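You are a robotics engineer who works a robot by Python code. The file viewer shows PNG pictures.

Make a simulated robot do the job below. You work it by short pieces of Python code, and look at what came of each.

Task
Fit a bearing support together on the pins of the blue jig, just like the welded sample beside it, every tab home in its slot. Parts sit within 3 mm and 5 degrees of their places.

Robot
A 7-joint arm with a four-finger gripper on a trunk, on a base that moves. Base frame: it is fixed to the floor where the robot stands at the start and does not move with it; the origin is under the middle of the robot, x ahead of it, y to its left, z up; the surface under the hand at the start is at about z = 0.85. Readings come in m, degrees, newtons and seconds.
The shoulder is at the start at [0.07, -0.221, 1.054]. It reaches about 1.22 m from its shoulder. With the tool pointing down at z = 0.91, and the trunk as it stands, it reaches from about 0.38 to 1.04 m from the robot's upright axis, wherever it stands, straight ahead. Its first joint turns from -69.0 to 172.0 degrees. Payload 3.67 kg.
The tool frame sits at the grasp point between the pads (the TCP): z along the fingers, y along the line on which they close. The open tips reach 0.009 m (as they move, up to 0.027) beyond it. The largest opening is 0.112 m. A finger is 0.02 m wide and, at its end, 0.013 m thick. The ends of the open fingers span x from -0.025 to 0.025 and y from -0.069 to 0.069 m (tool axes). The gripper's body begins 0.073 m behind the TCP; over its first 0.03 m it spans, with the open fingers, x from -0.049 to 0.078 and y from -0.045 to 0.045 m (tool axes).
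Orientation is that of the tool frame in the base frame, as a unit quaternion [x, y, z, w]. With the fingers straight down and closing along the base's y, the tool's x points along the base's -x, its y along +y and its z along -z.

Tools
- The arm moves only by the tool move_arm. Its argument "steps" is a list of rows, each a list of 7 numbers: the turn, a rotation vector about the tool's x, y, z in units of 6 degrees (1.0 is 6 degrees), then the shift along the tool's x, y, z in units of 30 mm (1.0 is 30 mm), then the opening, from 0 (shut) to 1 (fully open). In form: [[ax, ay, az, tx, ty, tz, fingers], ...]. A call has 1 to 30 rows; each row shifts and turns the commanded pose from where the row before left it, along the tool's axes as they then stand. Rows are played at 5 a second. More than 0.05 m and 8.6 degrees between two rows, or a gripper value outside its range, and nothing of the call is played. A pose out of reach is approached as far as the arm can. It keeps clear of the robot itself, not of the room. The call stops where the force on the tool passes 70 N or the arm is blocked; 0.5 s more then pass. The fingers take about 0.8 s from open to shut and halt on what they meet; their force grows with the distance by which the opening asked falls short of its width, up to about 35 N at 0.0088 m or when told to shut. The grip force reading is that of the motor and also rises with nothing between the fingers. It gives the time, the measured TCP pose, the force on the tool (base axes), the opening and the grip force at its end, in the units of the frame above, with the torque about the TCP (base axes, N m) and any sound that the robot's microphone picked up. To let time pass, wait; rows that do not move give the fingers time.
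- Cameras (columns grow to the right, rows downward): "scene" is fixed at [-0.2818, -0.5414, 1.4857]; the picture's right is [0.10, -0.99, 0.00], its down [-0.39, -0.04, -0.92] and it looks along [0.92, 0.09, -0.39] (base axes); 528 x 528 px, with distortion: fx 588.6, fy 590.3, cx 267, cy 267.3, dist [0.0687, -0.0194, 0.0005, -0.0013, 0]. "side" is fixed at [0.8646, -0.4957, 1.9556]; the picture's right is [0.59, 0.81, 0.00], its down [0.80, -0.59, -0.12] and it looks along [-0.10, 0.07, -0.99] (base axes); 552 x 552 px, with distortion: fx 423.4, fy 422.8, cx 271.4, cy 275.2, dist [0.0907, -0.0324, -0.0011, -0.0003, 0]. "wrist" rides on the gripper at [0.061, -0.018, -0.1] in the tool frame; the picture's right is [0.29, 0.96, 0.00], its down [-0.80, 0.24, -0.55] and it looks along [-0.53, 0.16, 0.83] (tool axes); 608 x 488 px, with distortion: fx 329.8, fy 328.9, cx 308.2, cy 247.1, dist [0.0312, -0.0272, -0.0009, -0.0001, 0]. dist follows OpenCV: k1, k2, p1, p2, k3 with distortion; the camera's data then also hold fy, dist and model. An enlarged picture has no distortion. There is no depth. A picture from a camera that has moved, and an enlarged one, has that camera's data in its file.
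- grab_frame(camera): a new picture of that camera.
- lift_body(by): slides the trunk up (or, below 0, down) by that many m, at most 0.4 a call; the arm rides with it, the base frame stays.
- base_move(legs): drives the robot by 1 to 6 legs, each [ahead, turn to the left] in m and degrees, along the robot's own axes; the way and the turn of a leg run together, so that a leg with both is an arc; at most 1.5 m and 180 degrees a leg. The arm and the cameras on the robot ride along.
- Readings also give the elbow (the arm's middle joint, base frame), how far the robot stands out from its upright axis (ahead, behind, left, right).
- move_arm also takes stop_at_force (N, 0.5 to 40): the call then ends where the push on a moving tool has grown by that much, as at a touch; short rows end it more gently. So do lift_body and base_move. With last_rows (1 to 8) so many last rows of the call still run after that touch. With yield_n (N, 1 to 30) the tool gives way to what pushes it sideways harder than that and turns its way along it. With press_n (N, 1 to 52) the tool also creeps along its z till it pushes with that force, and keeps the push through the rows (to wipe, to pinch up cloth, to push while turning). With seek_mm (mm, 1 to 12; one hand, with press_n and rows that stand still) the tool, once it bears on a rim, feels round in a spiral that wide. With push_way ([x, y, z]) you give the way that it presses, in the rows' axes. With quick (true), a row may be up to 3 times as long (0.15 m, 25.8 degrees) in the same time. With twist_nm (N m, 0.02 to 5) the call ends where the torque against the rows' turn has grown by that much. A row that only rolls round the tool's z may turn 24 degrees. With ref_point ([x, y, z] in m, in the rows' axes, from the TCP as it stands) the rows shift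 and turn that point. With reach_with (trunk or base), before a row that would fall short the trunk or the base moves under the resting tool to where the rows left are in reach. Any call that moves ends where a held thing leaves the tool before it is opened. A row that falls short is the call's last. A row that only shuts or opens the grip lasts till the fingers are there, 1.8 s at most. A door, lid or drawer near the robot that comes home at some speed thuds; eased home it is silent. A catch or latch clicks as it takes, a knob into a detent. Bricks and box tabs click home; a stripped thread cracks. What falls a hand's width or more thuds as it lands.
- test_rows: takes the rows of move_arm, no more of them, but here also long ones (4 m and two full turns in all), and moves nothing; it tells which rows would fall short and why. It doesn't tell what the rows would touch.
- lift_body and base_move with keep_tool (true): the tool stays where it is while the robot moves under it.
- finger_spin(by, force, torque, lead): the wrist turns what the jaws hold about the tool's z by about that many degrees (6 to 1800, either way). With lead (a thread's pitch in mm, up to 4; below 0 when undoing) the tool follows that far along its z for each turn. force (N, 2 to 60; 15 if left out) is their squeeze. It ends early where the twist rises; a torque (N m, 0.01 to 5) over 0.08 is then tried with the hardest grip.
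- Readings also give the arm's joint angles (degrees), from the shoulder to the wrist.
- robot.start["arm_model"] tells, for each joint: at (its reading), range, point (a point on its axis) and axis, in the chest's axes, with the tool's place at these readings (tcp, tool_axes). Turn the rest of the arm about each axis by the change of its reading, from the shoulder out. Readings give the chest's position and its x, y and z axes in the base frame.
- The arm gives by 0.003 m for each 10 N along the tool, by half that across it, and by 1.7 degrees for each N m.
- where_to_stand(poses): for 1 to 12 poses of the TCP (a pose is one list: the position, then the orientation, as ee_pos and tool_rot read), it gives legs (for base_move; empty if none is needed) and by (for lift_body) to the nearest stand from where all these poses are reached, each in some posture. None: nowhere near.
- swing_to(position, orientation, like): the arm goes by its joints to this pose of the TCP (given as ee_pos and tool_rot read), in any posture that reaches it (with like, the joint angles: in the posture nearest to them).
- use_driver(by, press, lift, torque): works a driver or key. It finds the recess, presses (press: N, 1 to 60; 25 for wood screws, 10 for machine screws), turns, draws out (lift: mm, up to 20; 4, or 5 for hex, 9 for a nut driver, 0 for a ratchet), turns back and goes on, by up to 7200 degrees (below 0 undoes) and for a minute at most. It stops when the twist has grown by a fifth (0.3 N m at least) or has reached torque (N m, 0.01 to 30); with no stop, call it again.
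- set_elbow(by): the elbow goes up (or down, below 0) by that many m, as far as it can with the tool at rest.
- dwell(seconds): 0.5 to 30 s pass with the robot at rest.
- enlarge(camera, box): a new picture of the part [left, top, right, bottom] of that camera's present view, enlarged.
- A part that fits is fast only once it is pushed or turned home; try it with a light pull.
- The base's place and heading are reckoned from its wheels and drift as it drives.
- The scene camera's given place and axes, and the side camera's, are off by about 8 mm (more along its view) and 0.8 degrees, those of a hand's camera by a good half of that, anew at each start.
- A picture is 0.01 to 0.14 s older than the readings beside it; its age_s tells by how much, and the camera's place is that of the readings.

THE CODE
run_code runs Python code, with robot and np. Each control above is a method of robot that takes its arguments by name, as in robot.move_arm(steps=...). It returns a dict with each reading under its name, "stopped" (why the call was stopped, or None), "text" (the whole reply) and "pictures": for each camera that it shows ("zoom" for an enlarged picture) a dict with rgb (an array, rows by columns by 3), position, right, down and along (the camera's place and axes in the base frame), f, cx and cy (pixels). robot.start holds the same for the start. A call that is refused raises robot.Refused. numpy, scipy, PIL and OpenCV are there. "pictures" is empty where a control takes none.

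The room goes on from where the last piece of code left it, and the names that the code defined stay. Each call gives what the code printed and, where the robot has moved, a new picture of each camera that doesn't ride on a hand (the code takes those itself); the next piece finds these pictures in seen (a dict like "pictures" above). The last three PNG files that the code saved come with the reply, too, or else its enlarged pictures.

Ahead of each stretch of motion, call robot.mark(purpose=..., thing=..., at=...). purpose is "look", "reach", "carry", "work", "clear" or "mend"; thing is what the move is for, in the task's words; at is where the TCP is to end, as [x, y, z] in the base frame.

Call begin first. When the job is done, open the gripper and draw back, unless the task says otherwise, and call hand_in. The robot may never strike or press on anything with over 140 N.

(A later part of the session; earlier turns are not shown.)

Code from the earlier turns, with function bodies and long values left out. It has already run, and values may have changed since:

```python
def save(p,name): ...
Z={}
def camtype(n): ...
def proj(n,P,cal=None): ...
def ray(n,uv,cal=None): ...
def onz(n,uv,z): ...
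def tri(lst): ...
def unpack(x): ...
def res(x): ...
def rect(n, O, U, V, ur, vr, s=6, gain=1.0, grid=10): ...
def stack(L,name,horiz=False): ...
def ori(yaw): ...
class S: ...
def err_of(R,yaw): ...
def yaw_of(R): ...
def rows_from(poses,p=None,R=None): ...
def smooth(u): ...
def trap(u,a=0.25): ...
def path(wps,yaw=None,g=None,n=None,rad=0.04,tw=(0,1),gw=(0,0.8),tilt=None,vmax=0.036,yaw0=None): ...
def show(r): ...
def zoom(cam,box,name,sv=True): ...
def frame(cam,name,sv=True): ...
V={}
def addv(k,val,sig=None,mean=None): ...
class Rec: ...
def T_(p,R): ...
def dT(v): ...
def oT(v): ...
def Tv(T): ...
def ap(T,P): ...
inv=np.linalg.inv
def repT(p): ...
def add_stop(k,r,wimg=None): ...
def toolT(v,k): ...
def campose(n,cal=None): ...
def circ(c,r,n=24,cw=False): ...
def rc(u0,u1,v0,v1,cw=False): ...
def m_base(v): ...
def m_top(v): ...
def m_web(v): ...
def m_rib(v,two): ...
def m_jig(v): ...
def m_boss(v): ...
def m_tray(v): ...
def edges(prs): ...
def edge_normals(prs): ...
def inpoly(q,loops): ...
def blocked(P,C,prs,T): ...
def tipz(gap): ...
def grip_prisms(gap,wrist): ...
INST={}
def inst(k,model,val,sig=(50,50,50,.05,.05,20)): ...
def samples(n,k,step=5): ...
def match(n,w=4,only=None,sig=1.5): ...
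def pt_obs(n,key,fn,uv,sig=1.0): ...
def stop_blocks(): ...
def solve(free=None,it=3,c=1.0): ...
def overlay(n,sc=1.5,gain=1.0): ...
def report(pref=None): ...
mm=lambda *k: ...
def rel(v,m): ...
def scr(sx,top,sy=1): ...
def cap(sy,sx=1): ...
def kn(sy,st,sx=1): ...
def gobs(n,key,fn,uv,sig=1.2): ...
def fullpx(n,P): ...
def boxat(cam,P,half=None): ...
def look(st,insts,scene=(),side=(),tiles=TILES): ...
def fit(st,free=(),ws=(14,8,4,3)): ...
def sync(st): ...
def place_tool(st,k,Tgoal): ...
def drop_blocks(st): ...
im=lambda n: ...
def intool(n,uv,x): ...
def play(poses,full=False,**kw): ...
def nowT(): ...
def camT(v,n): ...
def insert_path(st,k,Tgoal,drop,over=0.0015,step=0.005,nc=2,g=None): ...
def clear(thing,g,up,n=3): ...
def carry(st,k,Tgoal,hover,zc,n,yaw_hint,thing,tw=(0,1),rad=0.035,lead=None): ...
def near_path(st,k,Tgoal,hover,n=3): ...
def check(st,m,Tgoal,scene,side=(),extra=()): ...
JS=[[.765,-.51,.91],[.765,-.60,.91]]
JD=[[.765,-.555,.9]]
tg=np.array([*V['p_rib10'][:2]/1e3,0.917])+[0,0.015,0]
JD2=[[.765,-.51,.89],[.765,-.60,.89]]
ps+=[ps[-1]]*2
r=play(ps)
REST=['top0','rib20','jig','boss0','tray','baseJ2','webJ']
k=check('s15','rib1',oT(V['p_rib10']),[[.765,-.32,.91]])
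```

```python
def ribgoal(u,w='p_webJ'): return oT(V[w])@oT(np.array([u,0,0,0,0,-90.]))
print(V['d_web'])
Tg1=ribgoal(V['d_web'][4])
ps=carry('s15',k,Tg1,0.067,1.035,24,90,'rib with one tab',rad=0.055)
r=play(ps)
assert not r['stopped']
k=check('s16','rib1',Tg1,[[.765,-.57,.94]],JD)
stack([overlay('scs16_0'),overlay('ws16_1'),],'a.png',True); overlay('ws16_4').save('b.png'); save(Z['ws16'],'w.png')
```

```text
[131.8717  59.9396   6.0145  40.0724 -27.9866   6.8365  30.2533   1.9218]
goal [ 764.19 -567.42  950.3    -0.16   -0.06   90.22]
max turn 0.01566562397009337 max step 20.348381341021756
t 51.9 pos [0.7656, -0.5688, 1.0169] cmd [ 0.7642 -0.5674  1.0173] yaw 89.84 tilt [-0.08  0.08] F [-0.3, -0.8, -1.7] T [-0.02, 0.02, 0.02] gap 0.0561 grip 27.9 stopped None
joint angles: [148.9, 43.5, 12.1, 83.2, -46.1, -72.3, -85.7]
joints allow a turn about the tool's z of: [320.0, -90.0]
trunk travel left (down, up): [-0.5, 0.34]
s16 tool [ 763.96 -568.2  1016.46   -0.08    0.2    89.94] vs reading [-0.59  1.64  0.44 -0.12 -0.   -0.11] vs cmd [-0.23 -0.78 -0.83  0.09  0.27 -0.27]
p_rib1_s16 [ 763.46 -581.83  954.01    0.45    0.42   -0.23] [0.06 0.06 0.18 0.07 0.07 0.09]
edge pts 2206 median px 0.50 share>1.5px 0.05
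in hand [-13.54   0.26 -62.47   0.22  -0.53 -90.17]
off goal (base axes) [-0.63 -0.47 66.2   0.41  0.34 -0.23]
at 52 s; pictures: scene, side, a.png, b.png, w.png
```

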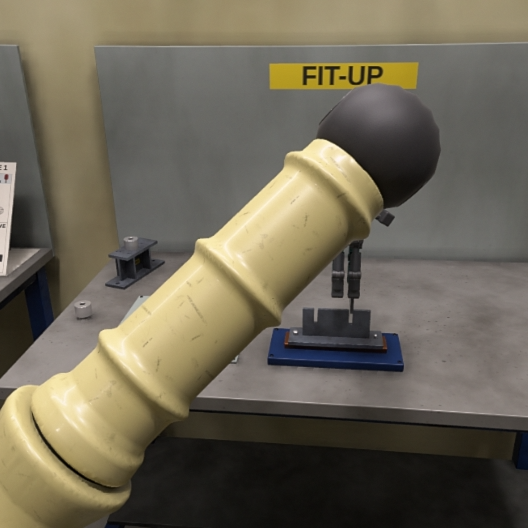

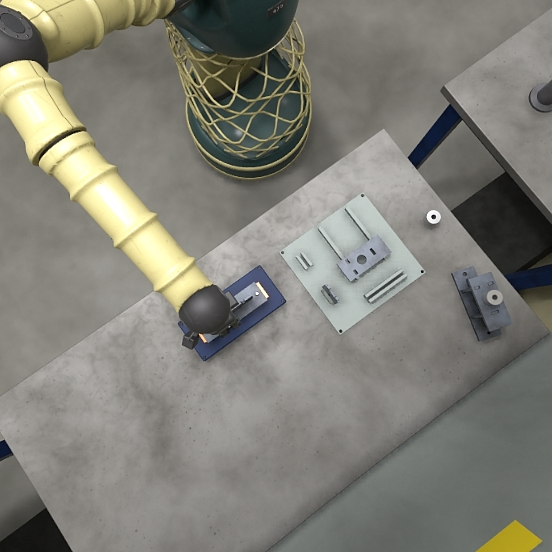

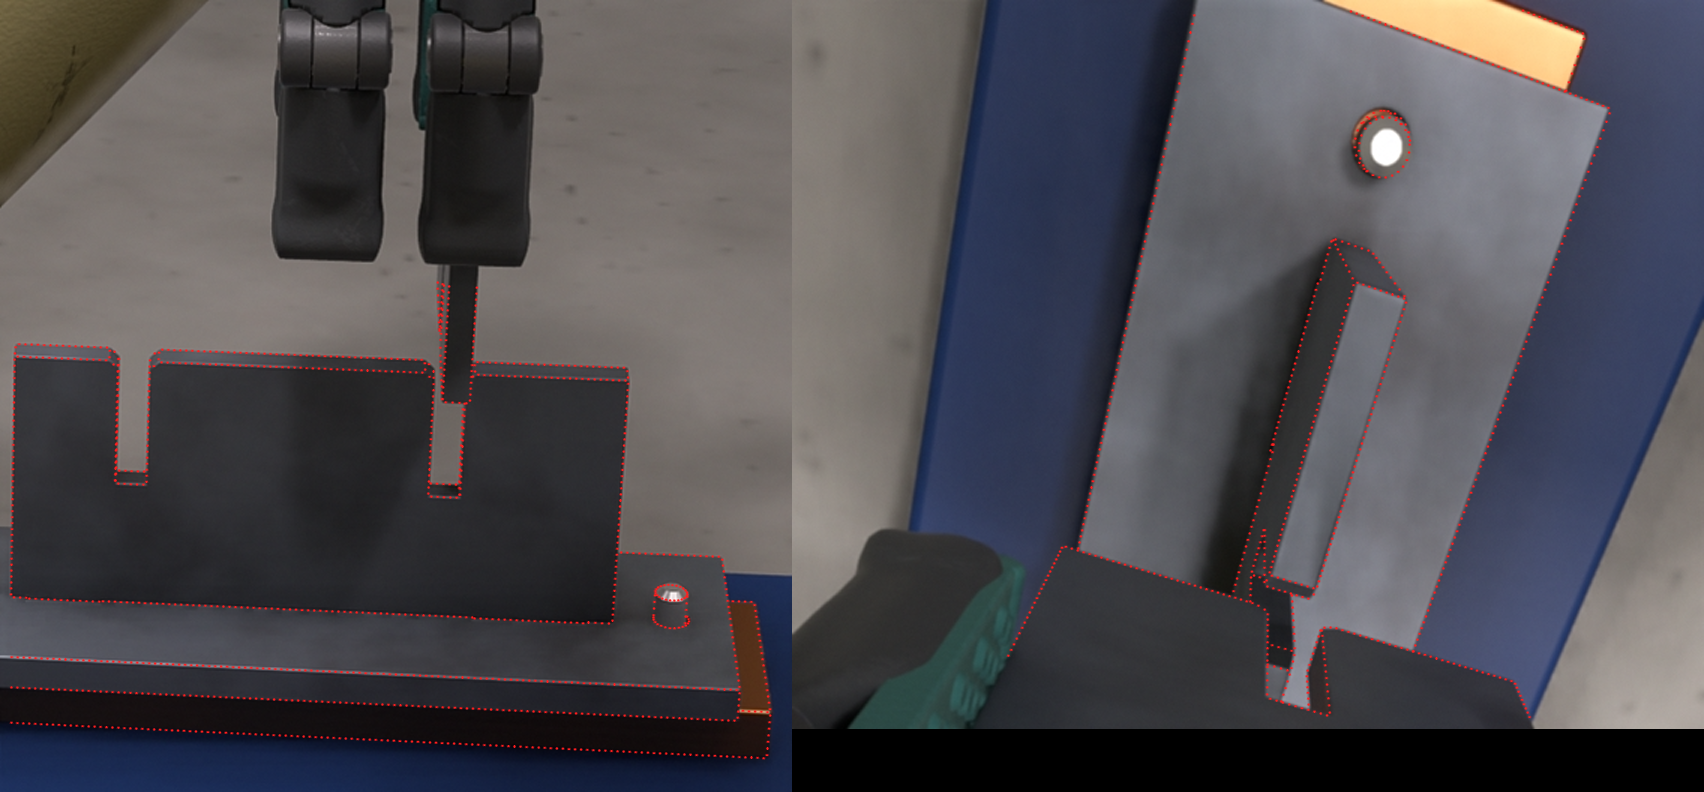

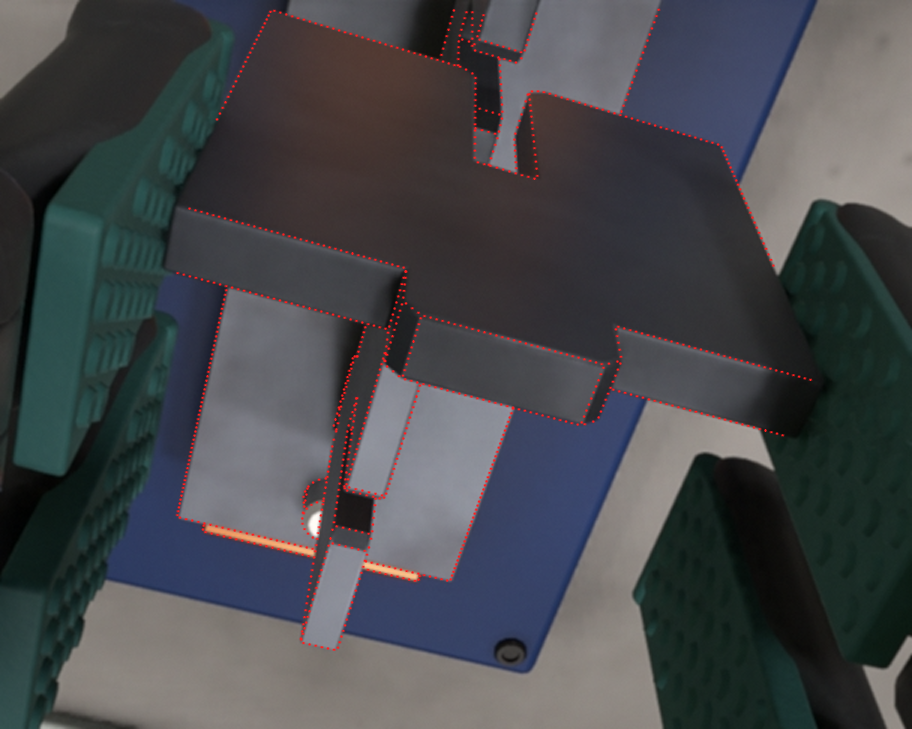

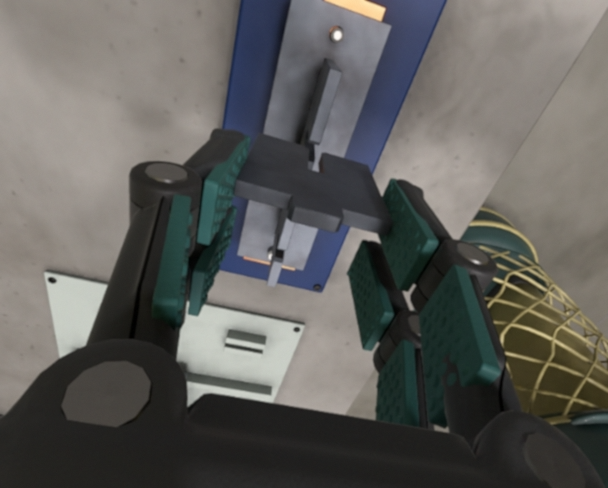

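```python
ps,e=insert_path('s16',k,Tg1,0.004,over=0.003,step=0.0045)
S.G=inv(toolT(V,'s16'))@INST[k][1](V)
r=play(ps,stop_at_force=9)
k=check('s17','rib1',Tg1,[[.765,-.57,.92]],JD)
stack([overlay('scs17_0'),overlay('ws17_4'),],'a.png',True)
```

```text
goal [ 764.17 -567.29  950.17   -0.48   -0.14   90.18]
t 56.1 pos [0.7641, -0.5652, 0.9508] cmd [ 0.7642 -0.5673  0.9472] yaw 90.32 tilt [-0.32 -0.  ] F [-1.5, 0.2, 1.5] T [-0.02, 0.04, -0.03] gap 0.0561 grip 28.3 stopped stopped in row 17: the force on the tool changed by as much as was asked; the commanded pose now lies on the row's line, as far along as the tool got
joint angles: [145.4, 44.1, 10.9, 85.6, -47.5, -66.1, -85.0]
joints allow a turn about the tool's z of: [330.0, -90.0]
trunk travel left (down, up): [-0.5, 0.34]
stopped in row 17: the force on the tool changed by as much as was asked; the commanded pose now lies on the row's line, as far along as the tool got
s17 tool [ 764.35 -566.46  949.88   -0.51   -0.21   90.27] vs reading [ 1.26 -0.25  0.92  0.21  0.19  0.05] vs cmd [ 0.25 -1.26 -0.92 -0.19 -0.21 -0.05]
p_rib1_s17 [ 764.58 -580.76  888.15    0.11   -0.06    0.12] [0.07 0.09 0.21 0.09 0.08 0.09]
edge pts 2143 median px 0.70 share>1.5px 0.12
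in hand [-13.74   0.07 -61.86   0.15  -0.62 -90.16]
off goal (base axes) [ 0.48  0.6   0.34  0.06 -0.15  0.11]
at 56 s; pictures: scene, side, a.png
```

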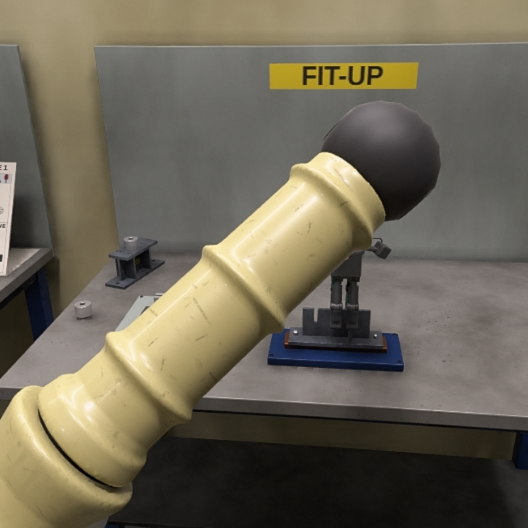

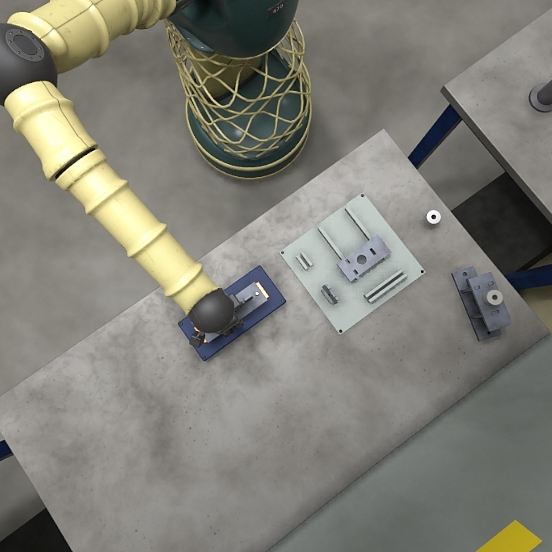

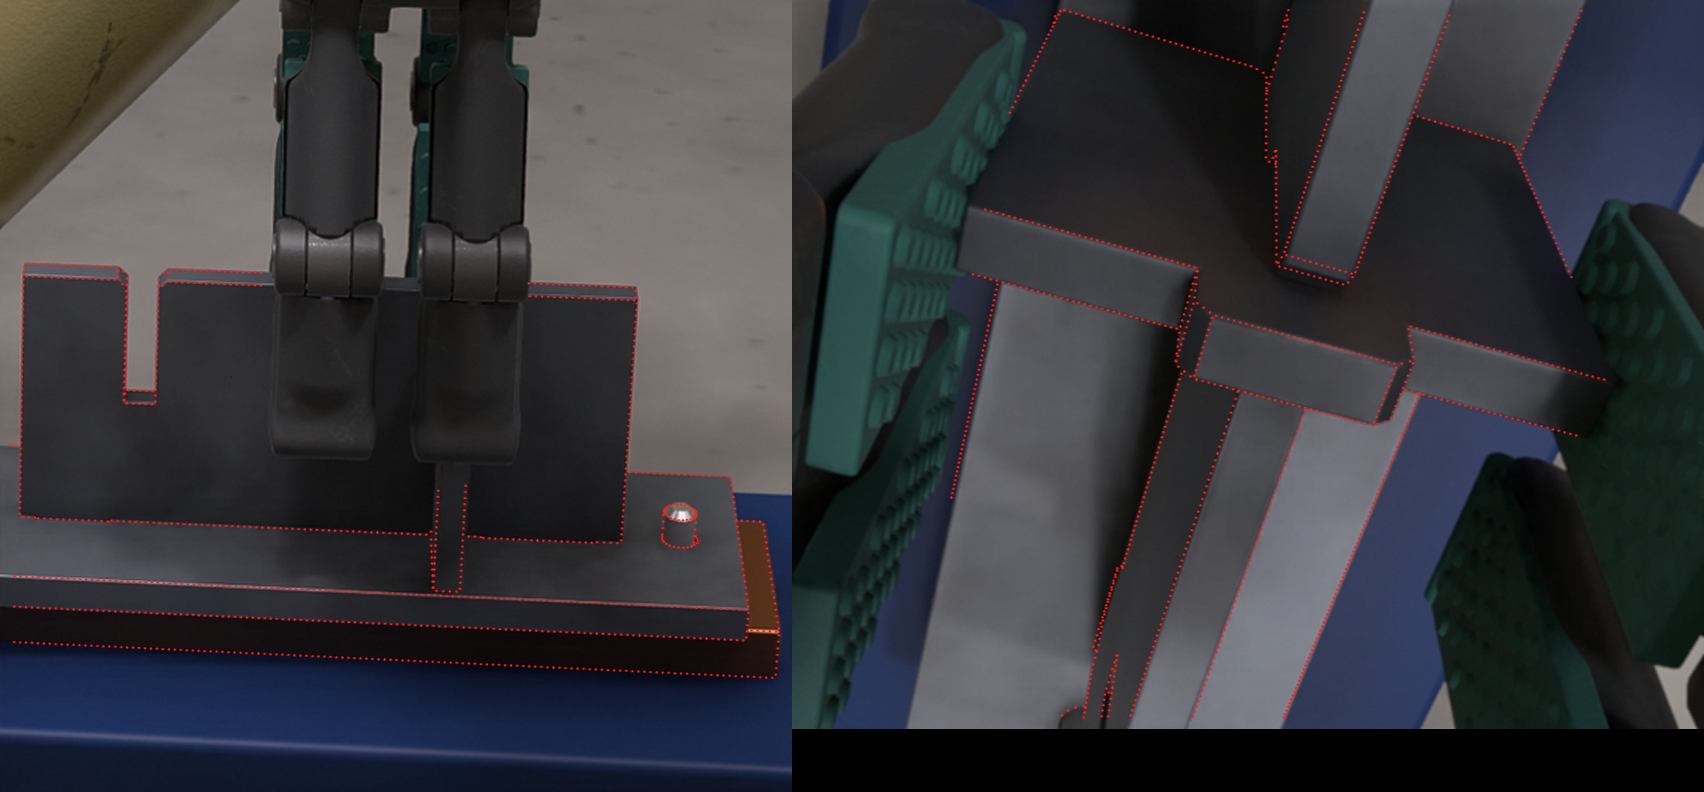

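```python
sync('s17')
r=clear('rib with one tab',0.66,0.04)
assert not r['stopped']
tg=np.array([*V['p_rib20'][:2]/1e3,0.917])+[0,0.015,0]
robot.mark(purpose='reach',thing='rib with two tabs',at=tg.round(4).tolist())
ps=path([S.p+[0.008,0.02,0.015],[tg[0],tg[1],0.995],tg+[0,0,0.03]],yaw=89.9,tilt=(0,0),rad=0.035,vmax=0.038)
r=play(ps)
inst('baseJ3','base',V['p_baseJ2'],(1,1,.1,.05,.05,.5)); inst('webJ3','web',V['p_webJ'],(1,1,.3,.2,1,.5)); inst('rib1J','rib1',V['p_rib1_s17'],(1,1,.5,1,1,1))
REST=['top0','rib20','jig','boss0','tray','baseJ3','webJ3','rib1J']
look('s18',REST,scene=JS,side=JD2)
fit('s18',['p_baseJ3','p_webJ3','p_rib1J'])
save(Z['ws18'],'w.png'); stack([overlay('scs18_1'),overlay('sds18_1')],'a.png',True)
```

```text
t 57.6 pos [0.7661, -0.5676, 0.9909] cmd [ 0.7644 -0.5665  0.9899] yaw 90.16 tilt [-0.32 -0.16] F [0.1, 0.2, 0.0] T [-0.02, 0.0, 0.02] gap 0.0746 grip 0.0 stopped None
joint angles: [147.6, 43.3, 11.0, 84.1, -46.1, -69.3, -85.9]
joints allow a turn about the tool's z of: [330.0, -90.0]
trunk travel left (down, up): [-0.5, 0.34]
t 61.0 pos [0.8748, -0.3088, 0.9465] cmd [ 0.8749 -0.3079  0.947 ] yaw 89.84 tilt [-0.08  0.08] F [0.6, -0.8, 0.3] T [0.01, 0.0, -0.01] gap 0.0746 grip 0.0 stopped None
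joint angles: [132.9, 24.2, 22.9, 79.3, -37.2, -63.9, -72.1]
joints allow a turn about the tool's z of: [290.0, -110.0]
trunk travel left (down, up): [-0.5, 0.34]
s18 tool [ 874.69 -308.98  946.05    0.03    0.11   89.81] vs reading [ 0.17  0.11  0.45 -0.03 -0.11  0.03] vs cmd [-0.19 -1.11 -0.95  0.03  0.11 -0.09]
p_baseJ3 [ 764.17 -553.11  887.79   -0.04   -0.02   90.  ] [0.09 0.08 0.07 0.04 0.05 0.09]
p_webJ3 [ 764.46 -553.43  887.84    0.      0.06   90.  ] [0.12 0.08 0.06 0.08 0.13 0.07]
p_rib1J [ 764.76 -580.98  887.95    0.13    0.03    0.3 ] [0.25 0.08 0.12 0.09 0.23 0.12]
edge pts 3242 median px 0.45 share>1.5px 0.02
at 61 s; pictures: scene, side, w.png, a.png
```

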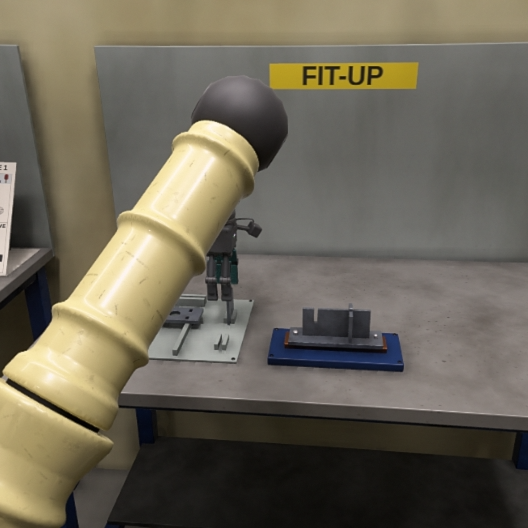

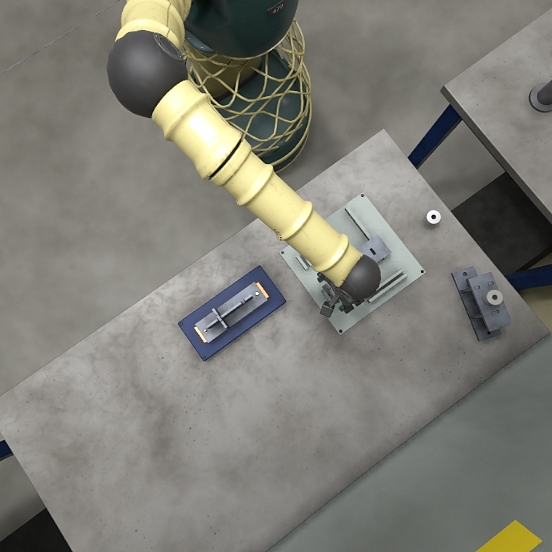

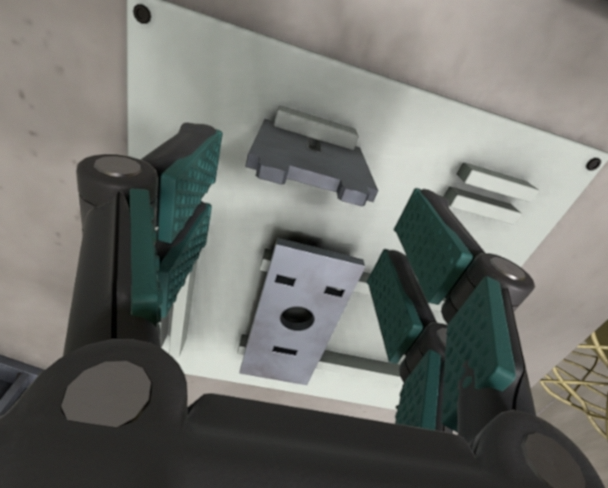

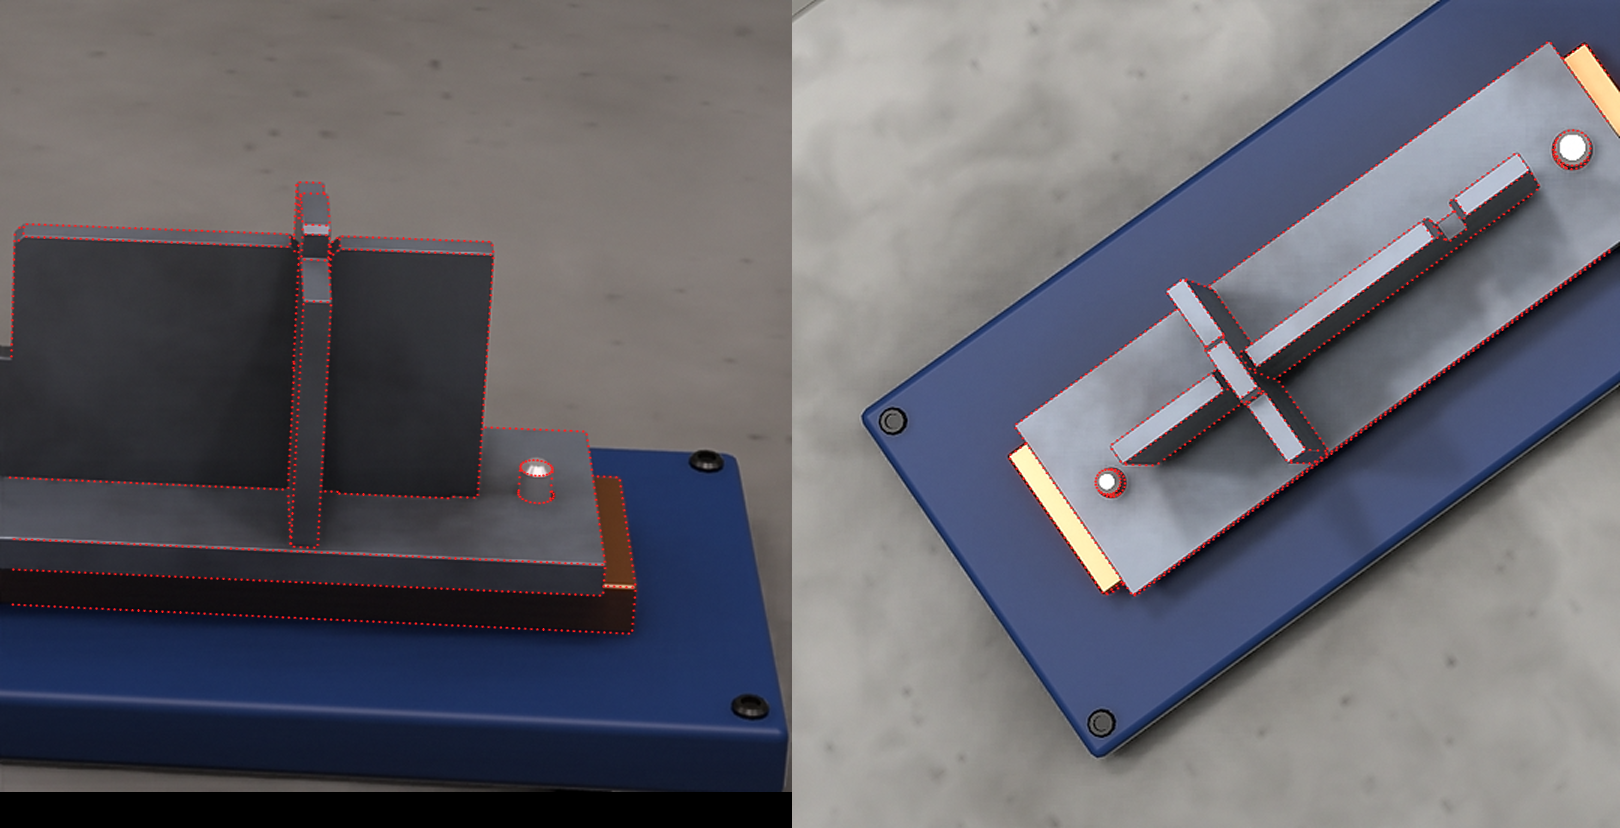

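```python
sync('s18')
ps=path([tg+[0,0,0.014],tg],n=4,rad=0.008,yaw=90+V['p_rib20'][5],tilt=(0,0),g=0.62)
ps+=[(ps[-1][0],ps[-1][1],0.42)]; ps+=[ps[-1]]*2
r=play(ps)
assert not r['stopped'] and abs(r['finger_gap']-0.056)<0.001 and r['grasp_force']>20
REST=['top0','jig','boss0','tray','baseJ3','webJ3','rib1J']
S.G=inv(nowT())@oT(V['p_rib20'])
k=check('s19','rib2',oT(V['p_rib20']),[[.875,-.32,.91]])
assert np.abs(V['p_'+k]-V['p_rib20']).max()<2.5
Tg2=ribgoal(V['d_web'][3],'p_webJ3')
ps=carry('s19',k,Tg2,0.067,1.035,22,90,'rib with two tabs',rad=0.055)
r=play(ps)
assert not r['stopped']
k=check('s20','rib2',Tg2,[[.765,-.53,.94]],JD)
stack([overlay('scs20_0'),overlay('ws20_4'),],'a.png',True); save(Z['ws20'],'w.png')
```

```text
t 63.3 pos [0.8761, -0.3089, 0.9181] cmd [ 0.8749 -0.3079  0.917 ] yaw 89.84 tilt [ 0.24 -0.08] F [-0.1, -0.1, 0.6] T [-0.01, 0.01, -0.01] gap 0.0561 grip 27.9 stopped None
mean force: [-0.06, 0.28, -0.08]
joint angles: [131.2, 24.1, 22.5, 79.8, -37.6, -61.4, -71.8]
joints allow a turn about the tool's z of: [290.0, -110.0]
trunk travel left (down, up): [-0.5, 0.34]
s19 tool [ 876.49 -307.97  918.18    0.1    -0.19   89.73] vs reading [-0.93 -0.39 -0.08  0.1   0.14  0.1 ] vs cmd [ 1.61 -0.1   1.18  0.1  -0.19 -0.09]
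p_rib2_s19 [ 876.44 -322.86  856.07    0.09   -0.06   -0.25] [0.11 0.11 0.17 0.1  0.09 0.09]
edge pts 1023 median px 0.50 share>1.5px 0.04
in hand [-14.99   0.18 -62.08   0.12   0.01 -89.99]
off goal (base axes) [ 1.56  0.01  0.11  0.15 -0.04 -0.08]
goal [ 764.58 -498.38  949.93    0.01   -0.06   89.99]
max turn 0.01571292055712699 max step 19.910262845980487
t 68.1 pos [0.7643, -0.4991, 1.0157] cmd [ 0.7646 -0.4984  1.0169] yaw 89.84 tilt [ 0.24 -0.08] F [1.1, -0.1, -1.2] T [0.02, 0.01, 0.02] gap 0.0561 grip 27.8 stopped None
joint angles: [149.4, 40.3, 13.5, 88.2, -44.6, -69.6, -80.0]
joints allow a turn about the tool's z of: [320.0, -100.0]
trunk travel left (down, up): [-0.5, 0.34]
s20 tool [ 764.27 -499.25 1017.33    0.07   -0.09   89.78] vs reading [ 0.14  0.03 -1.63  0.    0.17  0.06] vs cmd [-0.31 -0.86  0.4   0.06 -0.02 -0.21]
p_rib2_s20 [ 764.03 -514.17  955.35    0.08    0.17   -0.19] [0.06 0.06 0.16 0.07 0.07 0.09]
edge pts 2036 median px 0.50 share>1.5px 0.04
in hand [-15.     0.27 -61.96   0.26  -0.01 -89.97]
off goal (base axes) [-0.43 -0.81 67.51  0.08  0.11 -0.19]
at 68 s; pictures: scene, side, a.png, w.png
```

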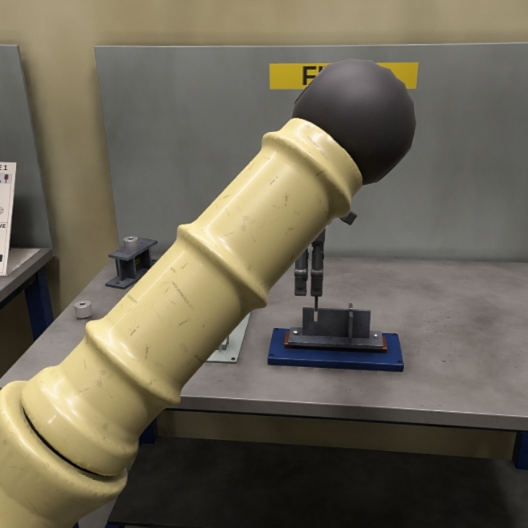

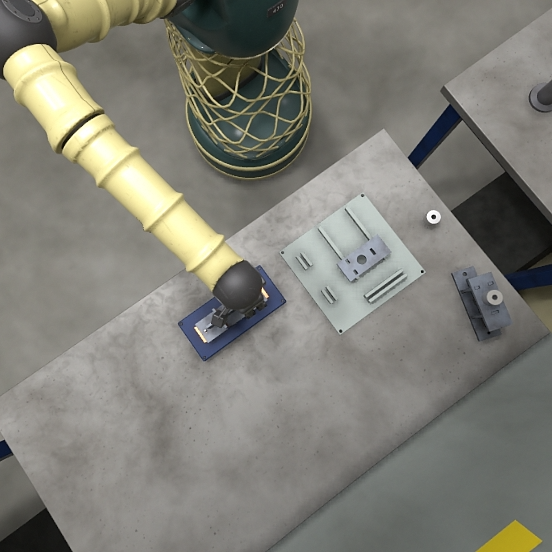

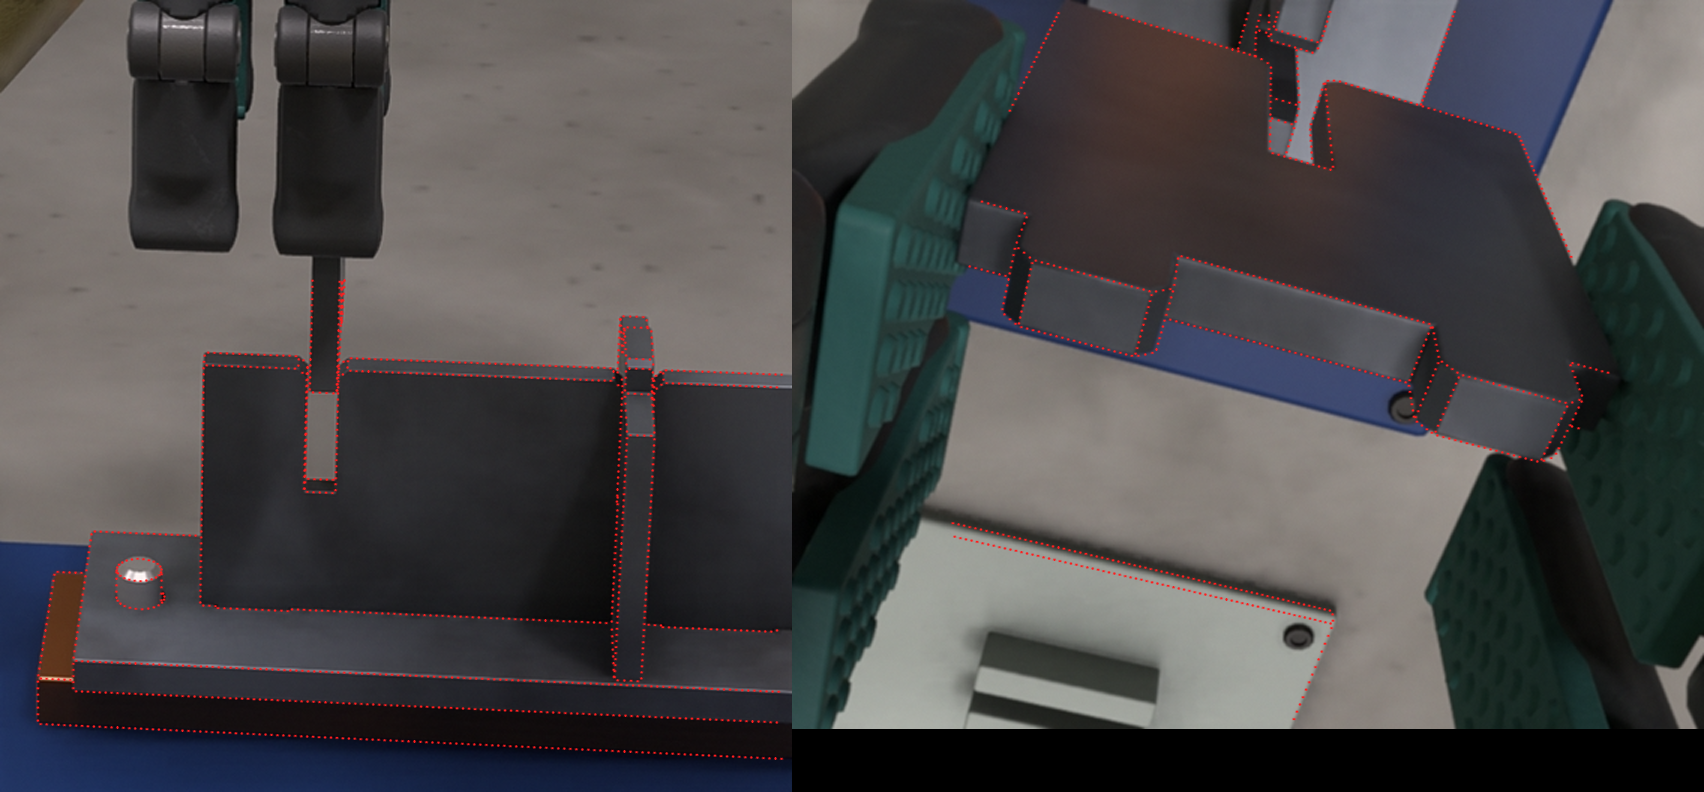

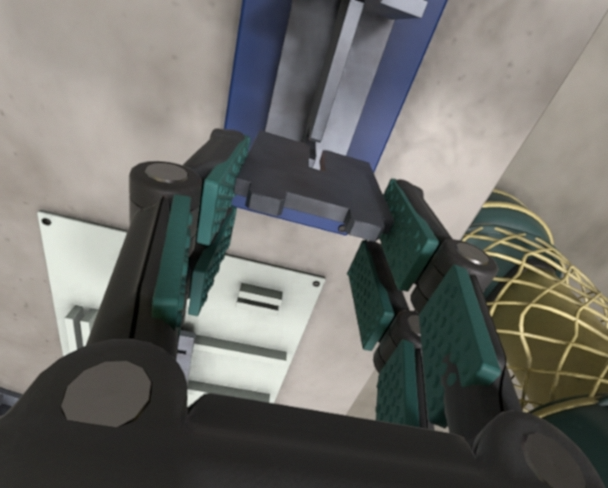

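```python
S.G=inv(toolT(V,'s20'))@INST[k][1](V)
ps,e=insert_path('s20',k,T_([0,-0.0003,0],np.eye(3))@Tg2,0.005,over=0.003,step=0.0045)
r=play(ps,stop_at_force=9)
k=check('s21','rib2',Tg2,[[.765,-.53,.92]],JD)
stack([overlay('scs21_0'),overlay('ws21_4'),],'a.png',True)
```

```text
goal [ 764.53 -498.65  949.8    -0.01   -0.2    89.97]
t 72.3 pos [0.7649, -0.4995, 0.9501] cmd [ 0.7645 -0.4987  0.9468] yaw 90.16 tilt [ 0.24 -0.24] F [-1.3, 1.6, 0.8] T [0.02, -0.02, -0.02] gap 0.0561 grip 27.8 stopped stopped in row 17: the force on the tool changed by as much as was asked; the commanded pose now lies on the row's line, as far along as the tool got
joint angles: [145.6, 40.8, 12.3, 90.4, -46.0, -63.6, -79.6]
joints allow a turn about the tool's z of: [320.0, -100.0]
trunk travel left (down, up): [-0.501, 0.339]
stopped in row 17: the force on the tool changed by as much as was asked; the commanded pose now lies on the row's line, as far along as the tool got
s21 tool [ 764.44 -498.99  950.4     0.26   -0.32   90.21] vs reading [-0.51  0.45 -0.3   0.08 -0.01 -0.05] vs cmd [-0.46  0.51  0.3   0.01 -0.08  0.05]
p_rib2_s21 [ 764.82 -513.84  888.55    0.26   -0.28    0.2 ] [0.06 0.06 0.13 0.07 0.07 0.08]
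edge pts 2122 median px 0.50 share>1.5px 0.06
in hand [-15.12   0.03 -61.79   0.04  -0.   -90.  ]
off goal (base axes) [ 0.36 -0.48  0.7   0.26 -0.34  0.2 ]
at 72 s; pictures: scene, side, a.png
```

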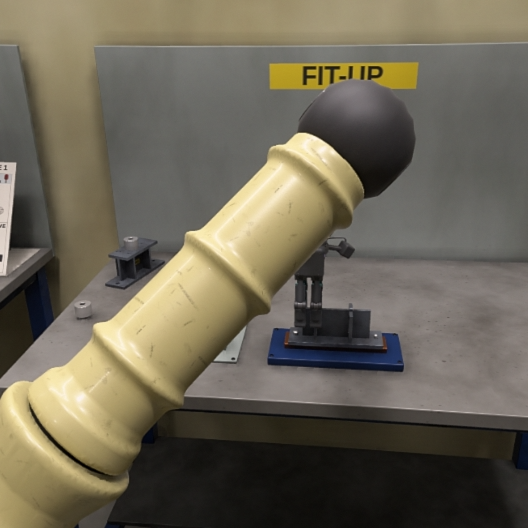

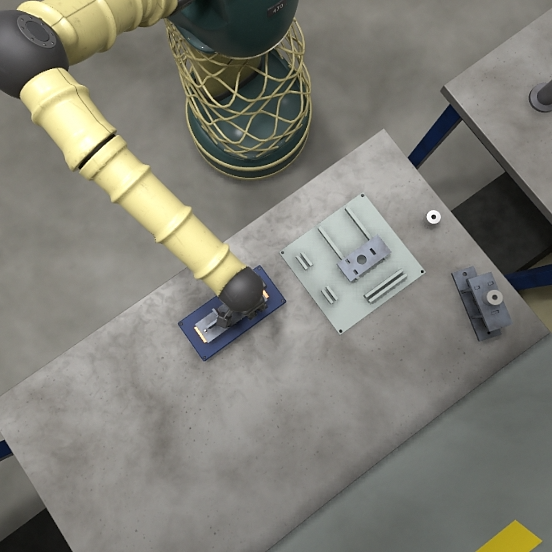

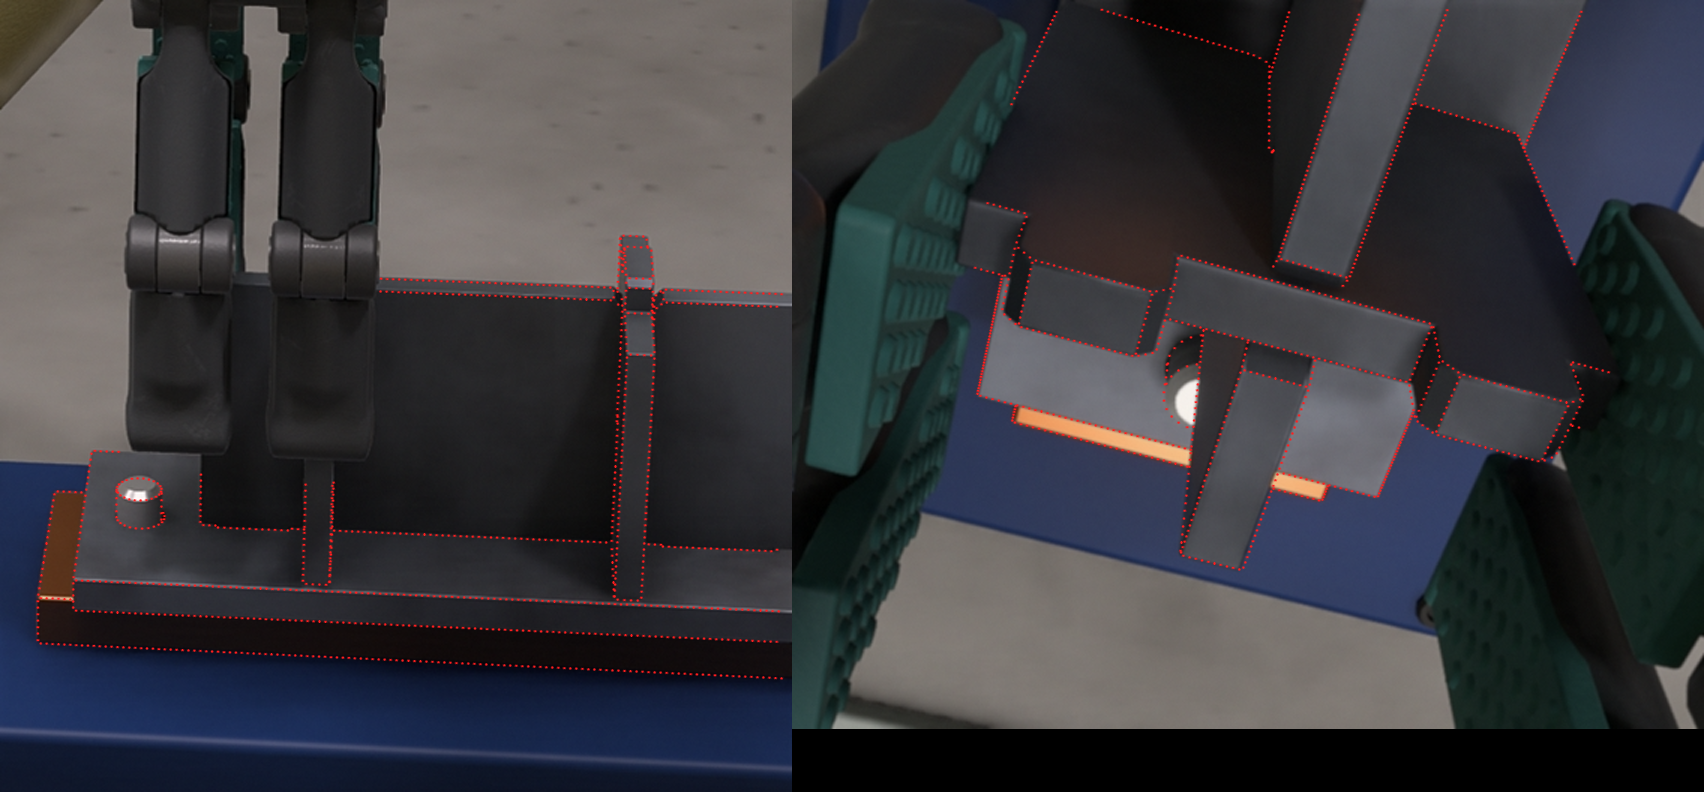

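```python
sync('s21')
r=clear('rib with two tabs',0.66,0.04)
assert not r['stopped']
tg=ap(oT(V['p_top0']),[0.005,0,0.0085])
robot.mark(purpose='reach',thing='top plate',at=tg.round(4).tolist())
ps=path([S.p+[0.01,0.035,0.008],[tg[0],tg[1],0.985],tg+[0,0,0.028]],yaw=180+V['p_top0'][5],tilt=(0,0),g=0.70,rad=0.05,vmax=0.038)
r=play(ps)
inst('baseJ4','base',V['p_baseJ3'],(1,1,.1,.05,.05,.5)); inst('webJ4','web',V['p_webJ3'],(1,1,.3,.2,1,.5)); inst('rib1J4','rib1',V['p_rib1J'],(1,1,.5,1,1,1)); inst('rib2J4','rib2',V['p_rib2_s21']-[0,0,.5,0,0,0],(1,1,.5,1,1,1))
REST=['top0','jig','boss0','tray','baseJ4','webJ4','rib1J4','rib2J4']
look('s22',REST,scene=JS,side=JD2)
fit('s22',['p_baseJ4','p_webJ4','p_rib1J4','p_rib2J4'])
save(Z['ws22'],'w.png'); stack([overlay('scs22_0'),overlay('sds22_0')],'a.png',True)
```

```text
t 74.3 pos [0.7621, -0.4987, 0.9902] cmd [ 0.7644 -0.499   0.9904] yaw 90.16 tilt [ 0.24 -0.08] F [0.2, -0.2, 0.7] T [0.06, 0.04, 0.03] gap 0.0731 grip 0.1 stopped None
joint angles: [148.1, 40.2, 12.4, 89.3, -44.6, -66.9, -80.5]
joints allow a turn about the tool's z of: [320.0, -100.0]
trunk travel left (down, up): [-0.501, 0.339]
t 77.1 pos [0.8519, -0.1997, 0.9134] cmd [ 0.8504 -0.2004  0.9143] yaw 89.51 tilt [-0.24  0.41] F [0.9, -0.3, 0.4] T [-0.04, 0.01, -0.02] gap 0.0766 grip 0.1 stopped None
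joint angles: [132.1, 18.0, 25.3, 85.1, -36.5, -58.8, -63.1]
joints allow a turn about the tool's z of: [210.0, -120.0]
trunk travel left (down, up): [-0.501, 0.339]
s22 tool [ 850.79 -198.9   913.76   -0.22    0.34   89.58] vs reading [-0.79  1.12 -0.36  0.07 -0.02 -0.07] vs cmd [ 0.35  1.5  -0.52 -0.22  0.34 -0.23]
p_baseJ4 [ 764.18 -553.11  887.79   -0.02   -0.03   89.99] [0.09 0.08 0.07 0.04 0.05 0.08]
p_webJ4 [ 764.55 -553.44  887.85   -0.01   -0.02   89.96] [0.12 0.08 0.06 0.08 0.13 0.07]
p_rib1J4 [ 764.79 -581.    887.93    0.12    0.02    0.22] [0.25 0.08 0.11 0.09 0.23 0.12]
p_rib2J4 [ 764.98 -513.55  888.     -0.02   -0.09    0.17] [0.36 0.17 0.12 0.17 0.31 0.17]
edge pts 3582 median px 0.47 share>1.5px 0.08
at 77 s; pictures: scene, side, w.png, a.png
```

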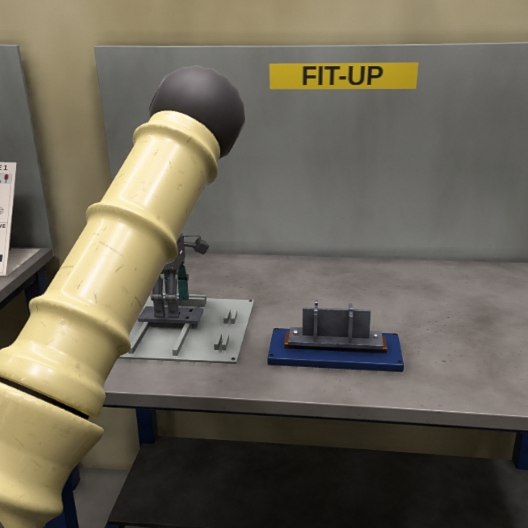

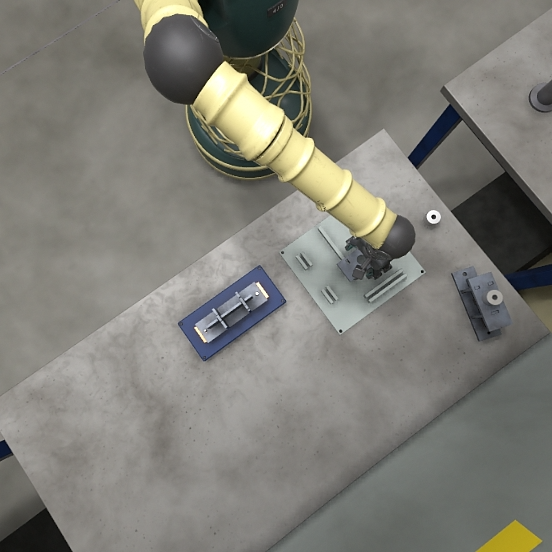

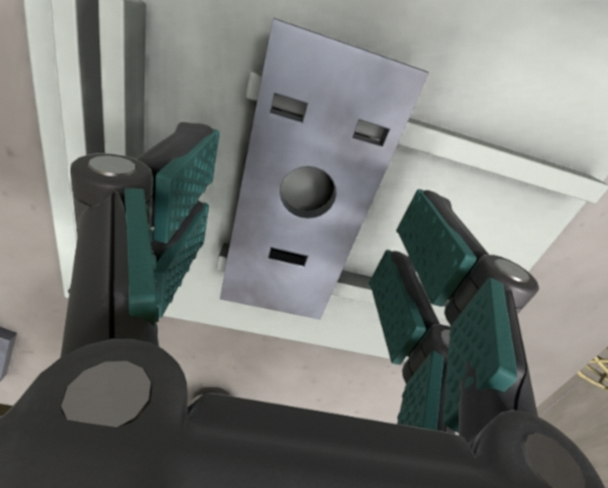

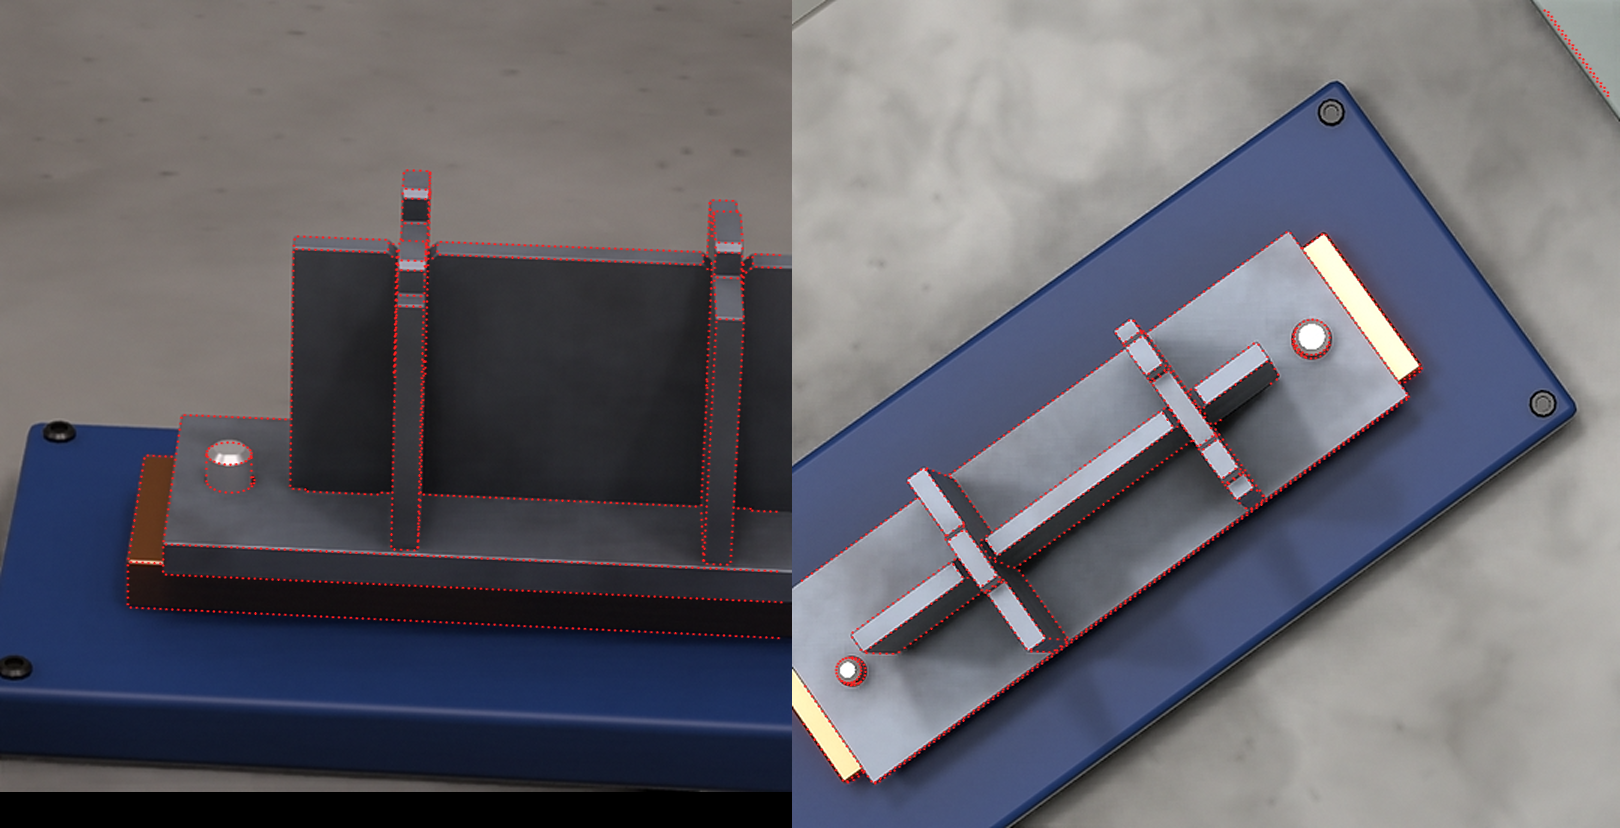

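```python
sync('s22')
ps=path([tg+[0,0,0.014],tg],n=4,rad=0.008,yaw=180+V['p_top0'][5],tilt=(0,0),g=0.65)
ps+=[ps[-1],(ps[-1][0],ps[-1][1],0.42)]; ps+=[ps[-1]]*2
r=play(ps)
assert not r['stopped'] and abs(r['finger_gap']-0.058)<0.001 and r['grasp_force']>20
REST=['jig','boss0','tray','baseJ4','webJ4','rib1J4','rib2J4']
S.G=inv(nowT())@oT(V['p_top0'])
k=check('s23','top',oT(V['p_top0']),[[.85,-.21,.88]])
def topgoal(r1='p_rib1J4',r2='p_rib2J4'):
    a=ap(oT(V[r2]),[0,0,0.067]); b=ap(oT(V[r1]),[0,0,0.067]); d=a-b; y=np.degrees(np.arctan2(d[1],d[0])); y=0.5*y+0.5*(90+V[r2][5])
    return oT(np.r_[(a+b)[:2]*500,V['p_webJ4'][2]+68,0,0,y])@T_([-(V['d_top'][6]+V['d_top'][7])/2e3,0,0],np.eye(3))
print(Tv(topgoal()))
sync('s23'); S.G=inv(toolT(V,'s23'))@INST[k][1](V); e=place_tool('s23',k,topgoal())[:3,3]
robot.mark(purpose='carry',thing='top plate',at=e.round(4).tolist())
r=play(path([S.p+[0,0,0.008]],n=3))
k=check('s24','top',oT(V['p_top0']),[[.85,-.21,.88]])
stack([overlay('scs24_0'),overlay('ws24_1'),],'a.png',True)
```

```text
t 79.1 pos [0.8508, -0.2015, 0.8846] cmd [ 0.8504 -0.2004  0.8863] yaw 90.00 tilt [-0.16  0.  ] F [-0.6, -0.1, 0.6] T [0.15, -0.08, 0.0] gap 0.0574 grip 34.8 stopped None
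mean force: [-0.5, -0.13, 0.46]
joint angles: [130.5, 17.9, 24.6, 85.9, -37.3, -55.9, -63.1]
joints allow a turn about the tool's z of: [220.0, -120.0]
trunk travel left (down, up): [-0.501, 0.339]
s23 tool [ 850.32 -201.    884.04   -0.15   -0.02   90.06] vs reading [-0.5   0.48  0.55  0.02 -0.01 -0.06] vs cmd [-0.12 -0.6  -2.24 -0.15 -0.02  0.25]
p_top_s23 [ 850.24 -195.56  878.1    -0.14   -0.07  -90.08] [0.33 0.13 0.19 0.08 0.14 0.08]
edge pts 971 median px 0.50 share>1.5px 0.11
in hand [  5.46   0.07  -5.93  -0.06  -0.01 179.86]
off goal (base axes) [-0.21 -0.16  0.31 -0.13 -0.06  0.1 ]
[ 764.8472 -553.365   955.8511    0.        0.       90.0601]
t 80.2 pos [0.8521, -0.2016, 0.8931] cmd [ 0.8503 -0.201   0.892 ] yaw 90.00 tilt [-0.16  0.  ] F [0.6, -0.7, -4.9] T [-0.03, -0.01, 0.03] gap 0.0574 grip 34.6 stopped None
joint angles: [131.1, 18.0, 24.7, 85.8, -37.1, -56.5, -63.3]
joints allow a turn about the tool's z of: [220.0, -120.0]
trunk travel left (down, up): [-0.501, 0.339]
s24 tool [ 851.39 -201.15  892.53   -0.17   -0.07   90.08] vs reading [-0.45  0.71  0.57  0.07  0.01 -0.08] vs cmd [ 1.08 -0.15  0.49 -0.02 -0.05  0.02]
p_top_s24 [ 851.31 -195.64  886.49   -0.15    0.05  -90.05] [0.33 0.14 0.19 0.08 0.14 0.08]
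edge pts 918 median px 0.48 share>1.5px 0.08
in hand [  5.54   0.08  -6.02   0.11  -0.02 179.87]
off goal (base axes) [ 0.86 -0.24  8.71 -0.14  0.06  0.14]
at 80 s; pictures: scene, side, a.png
```

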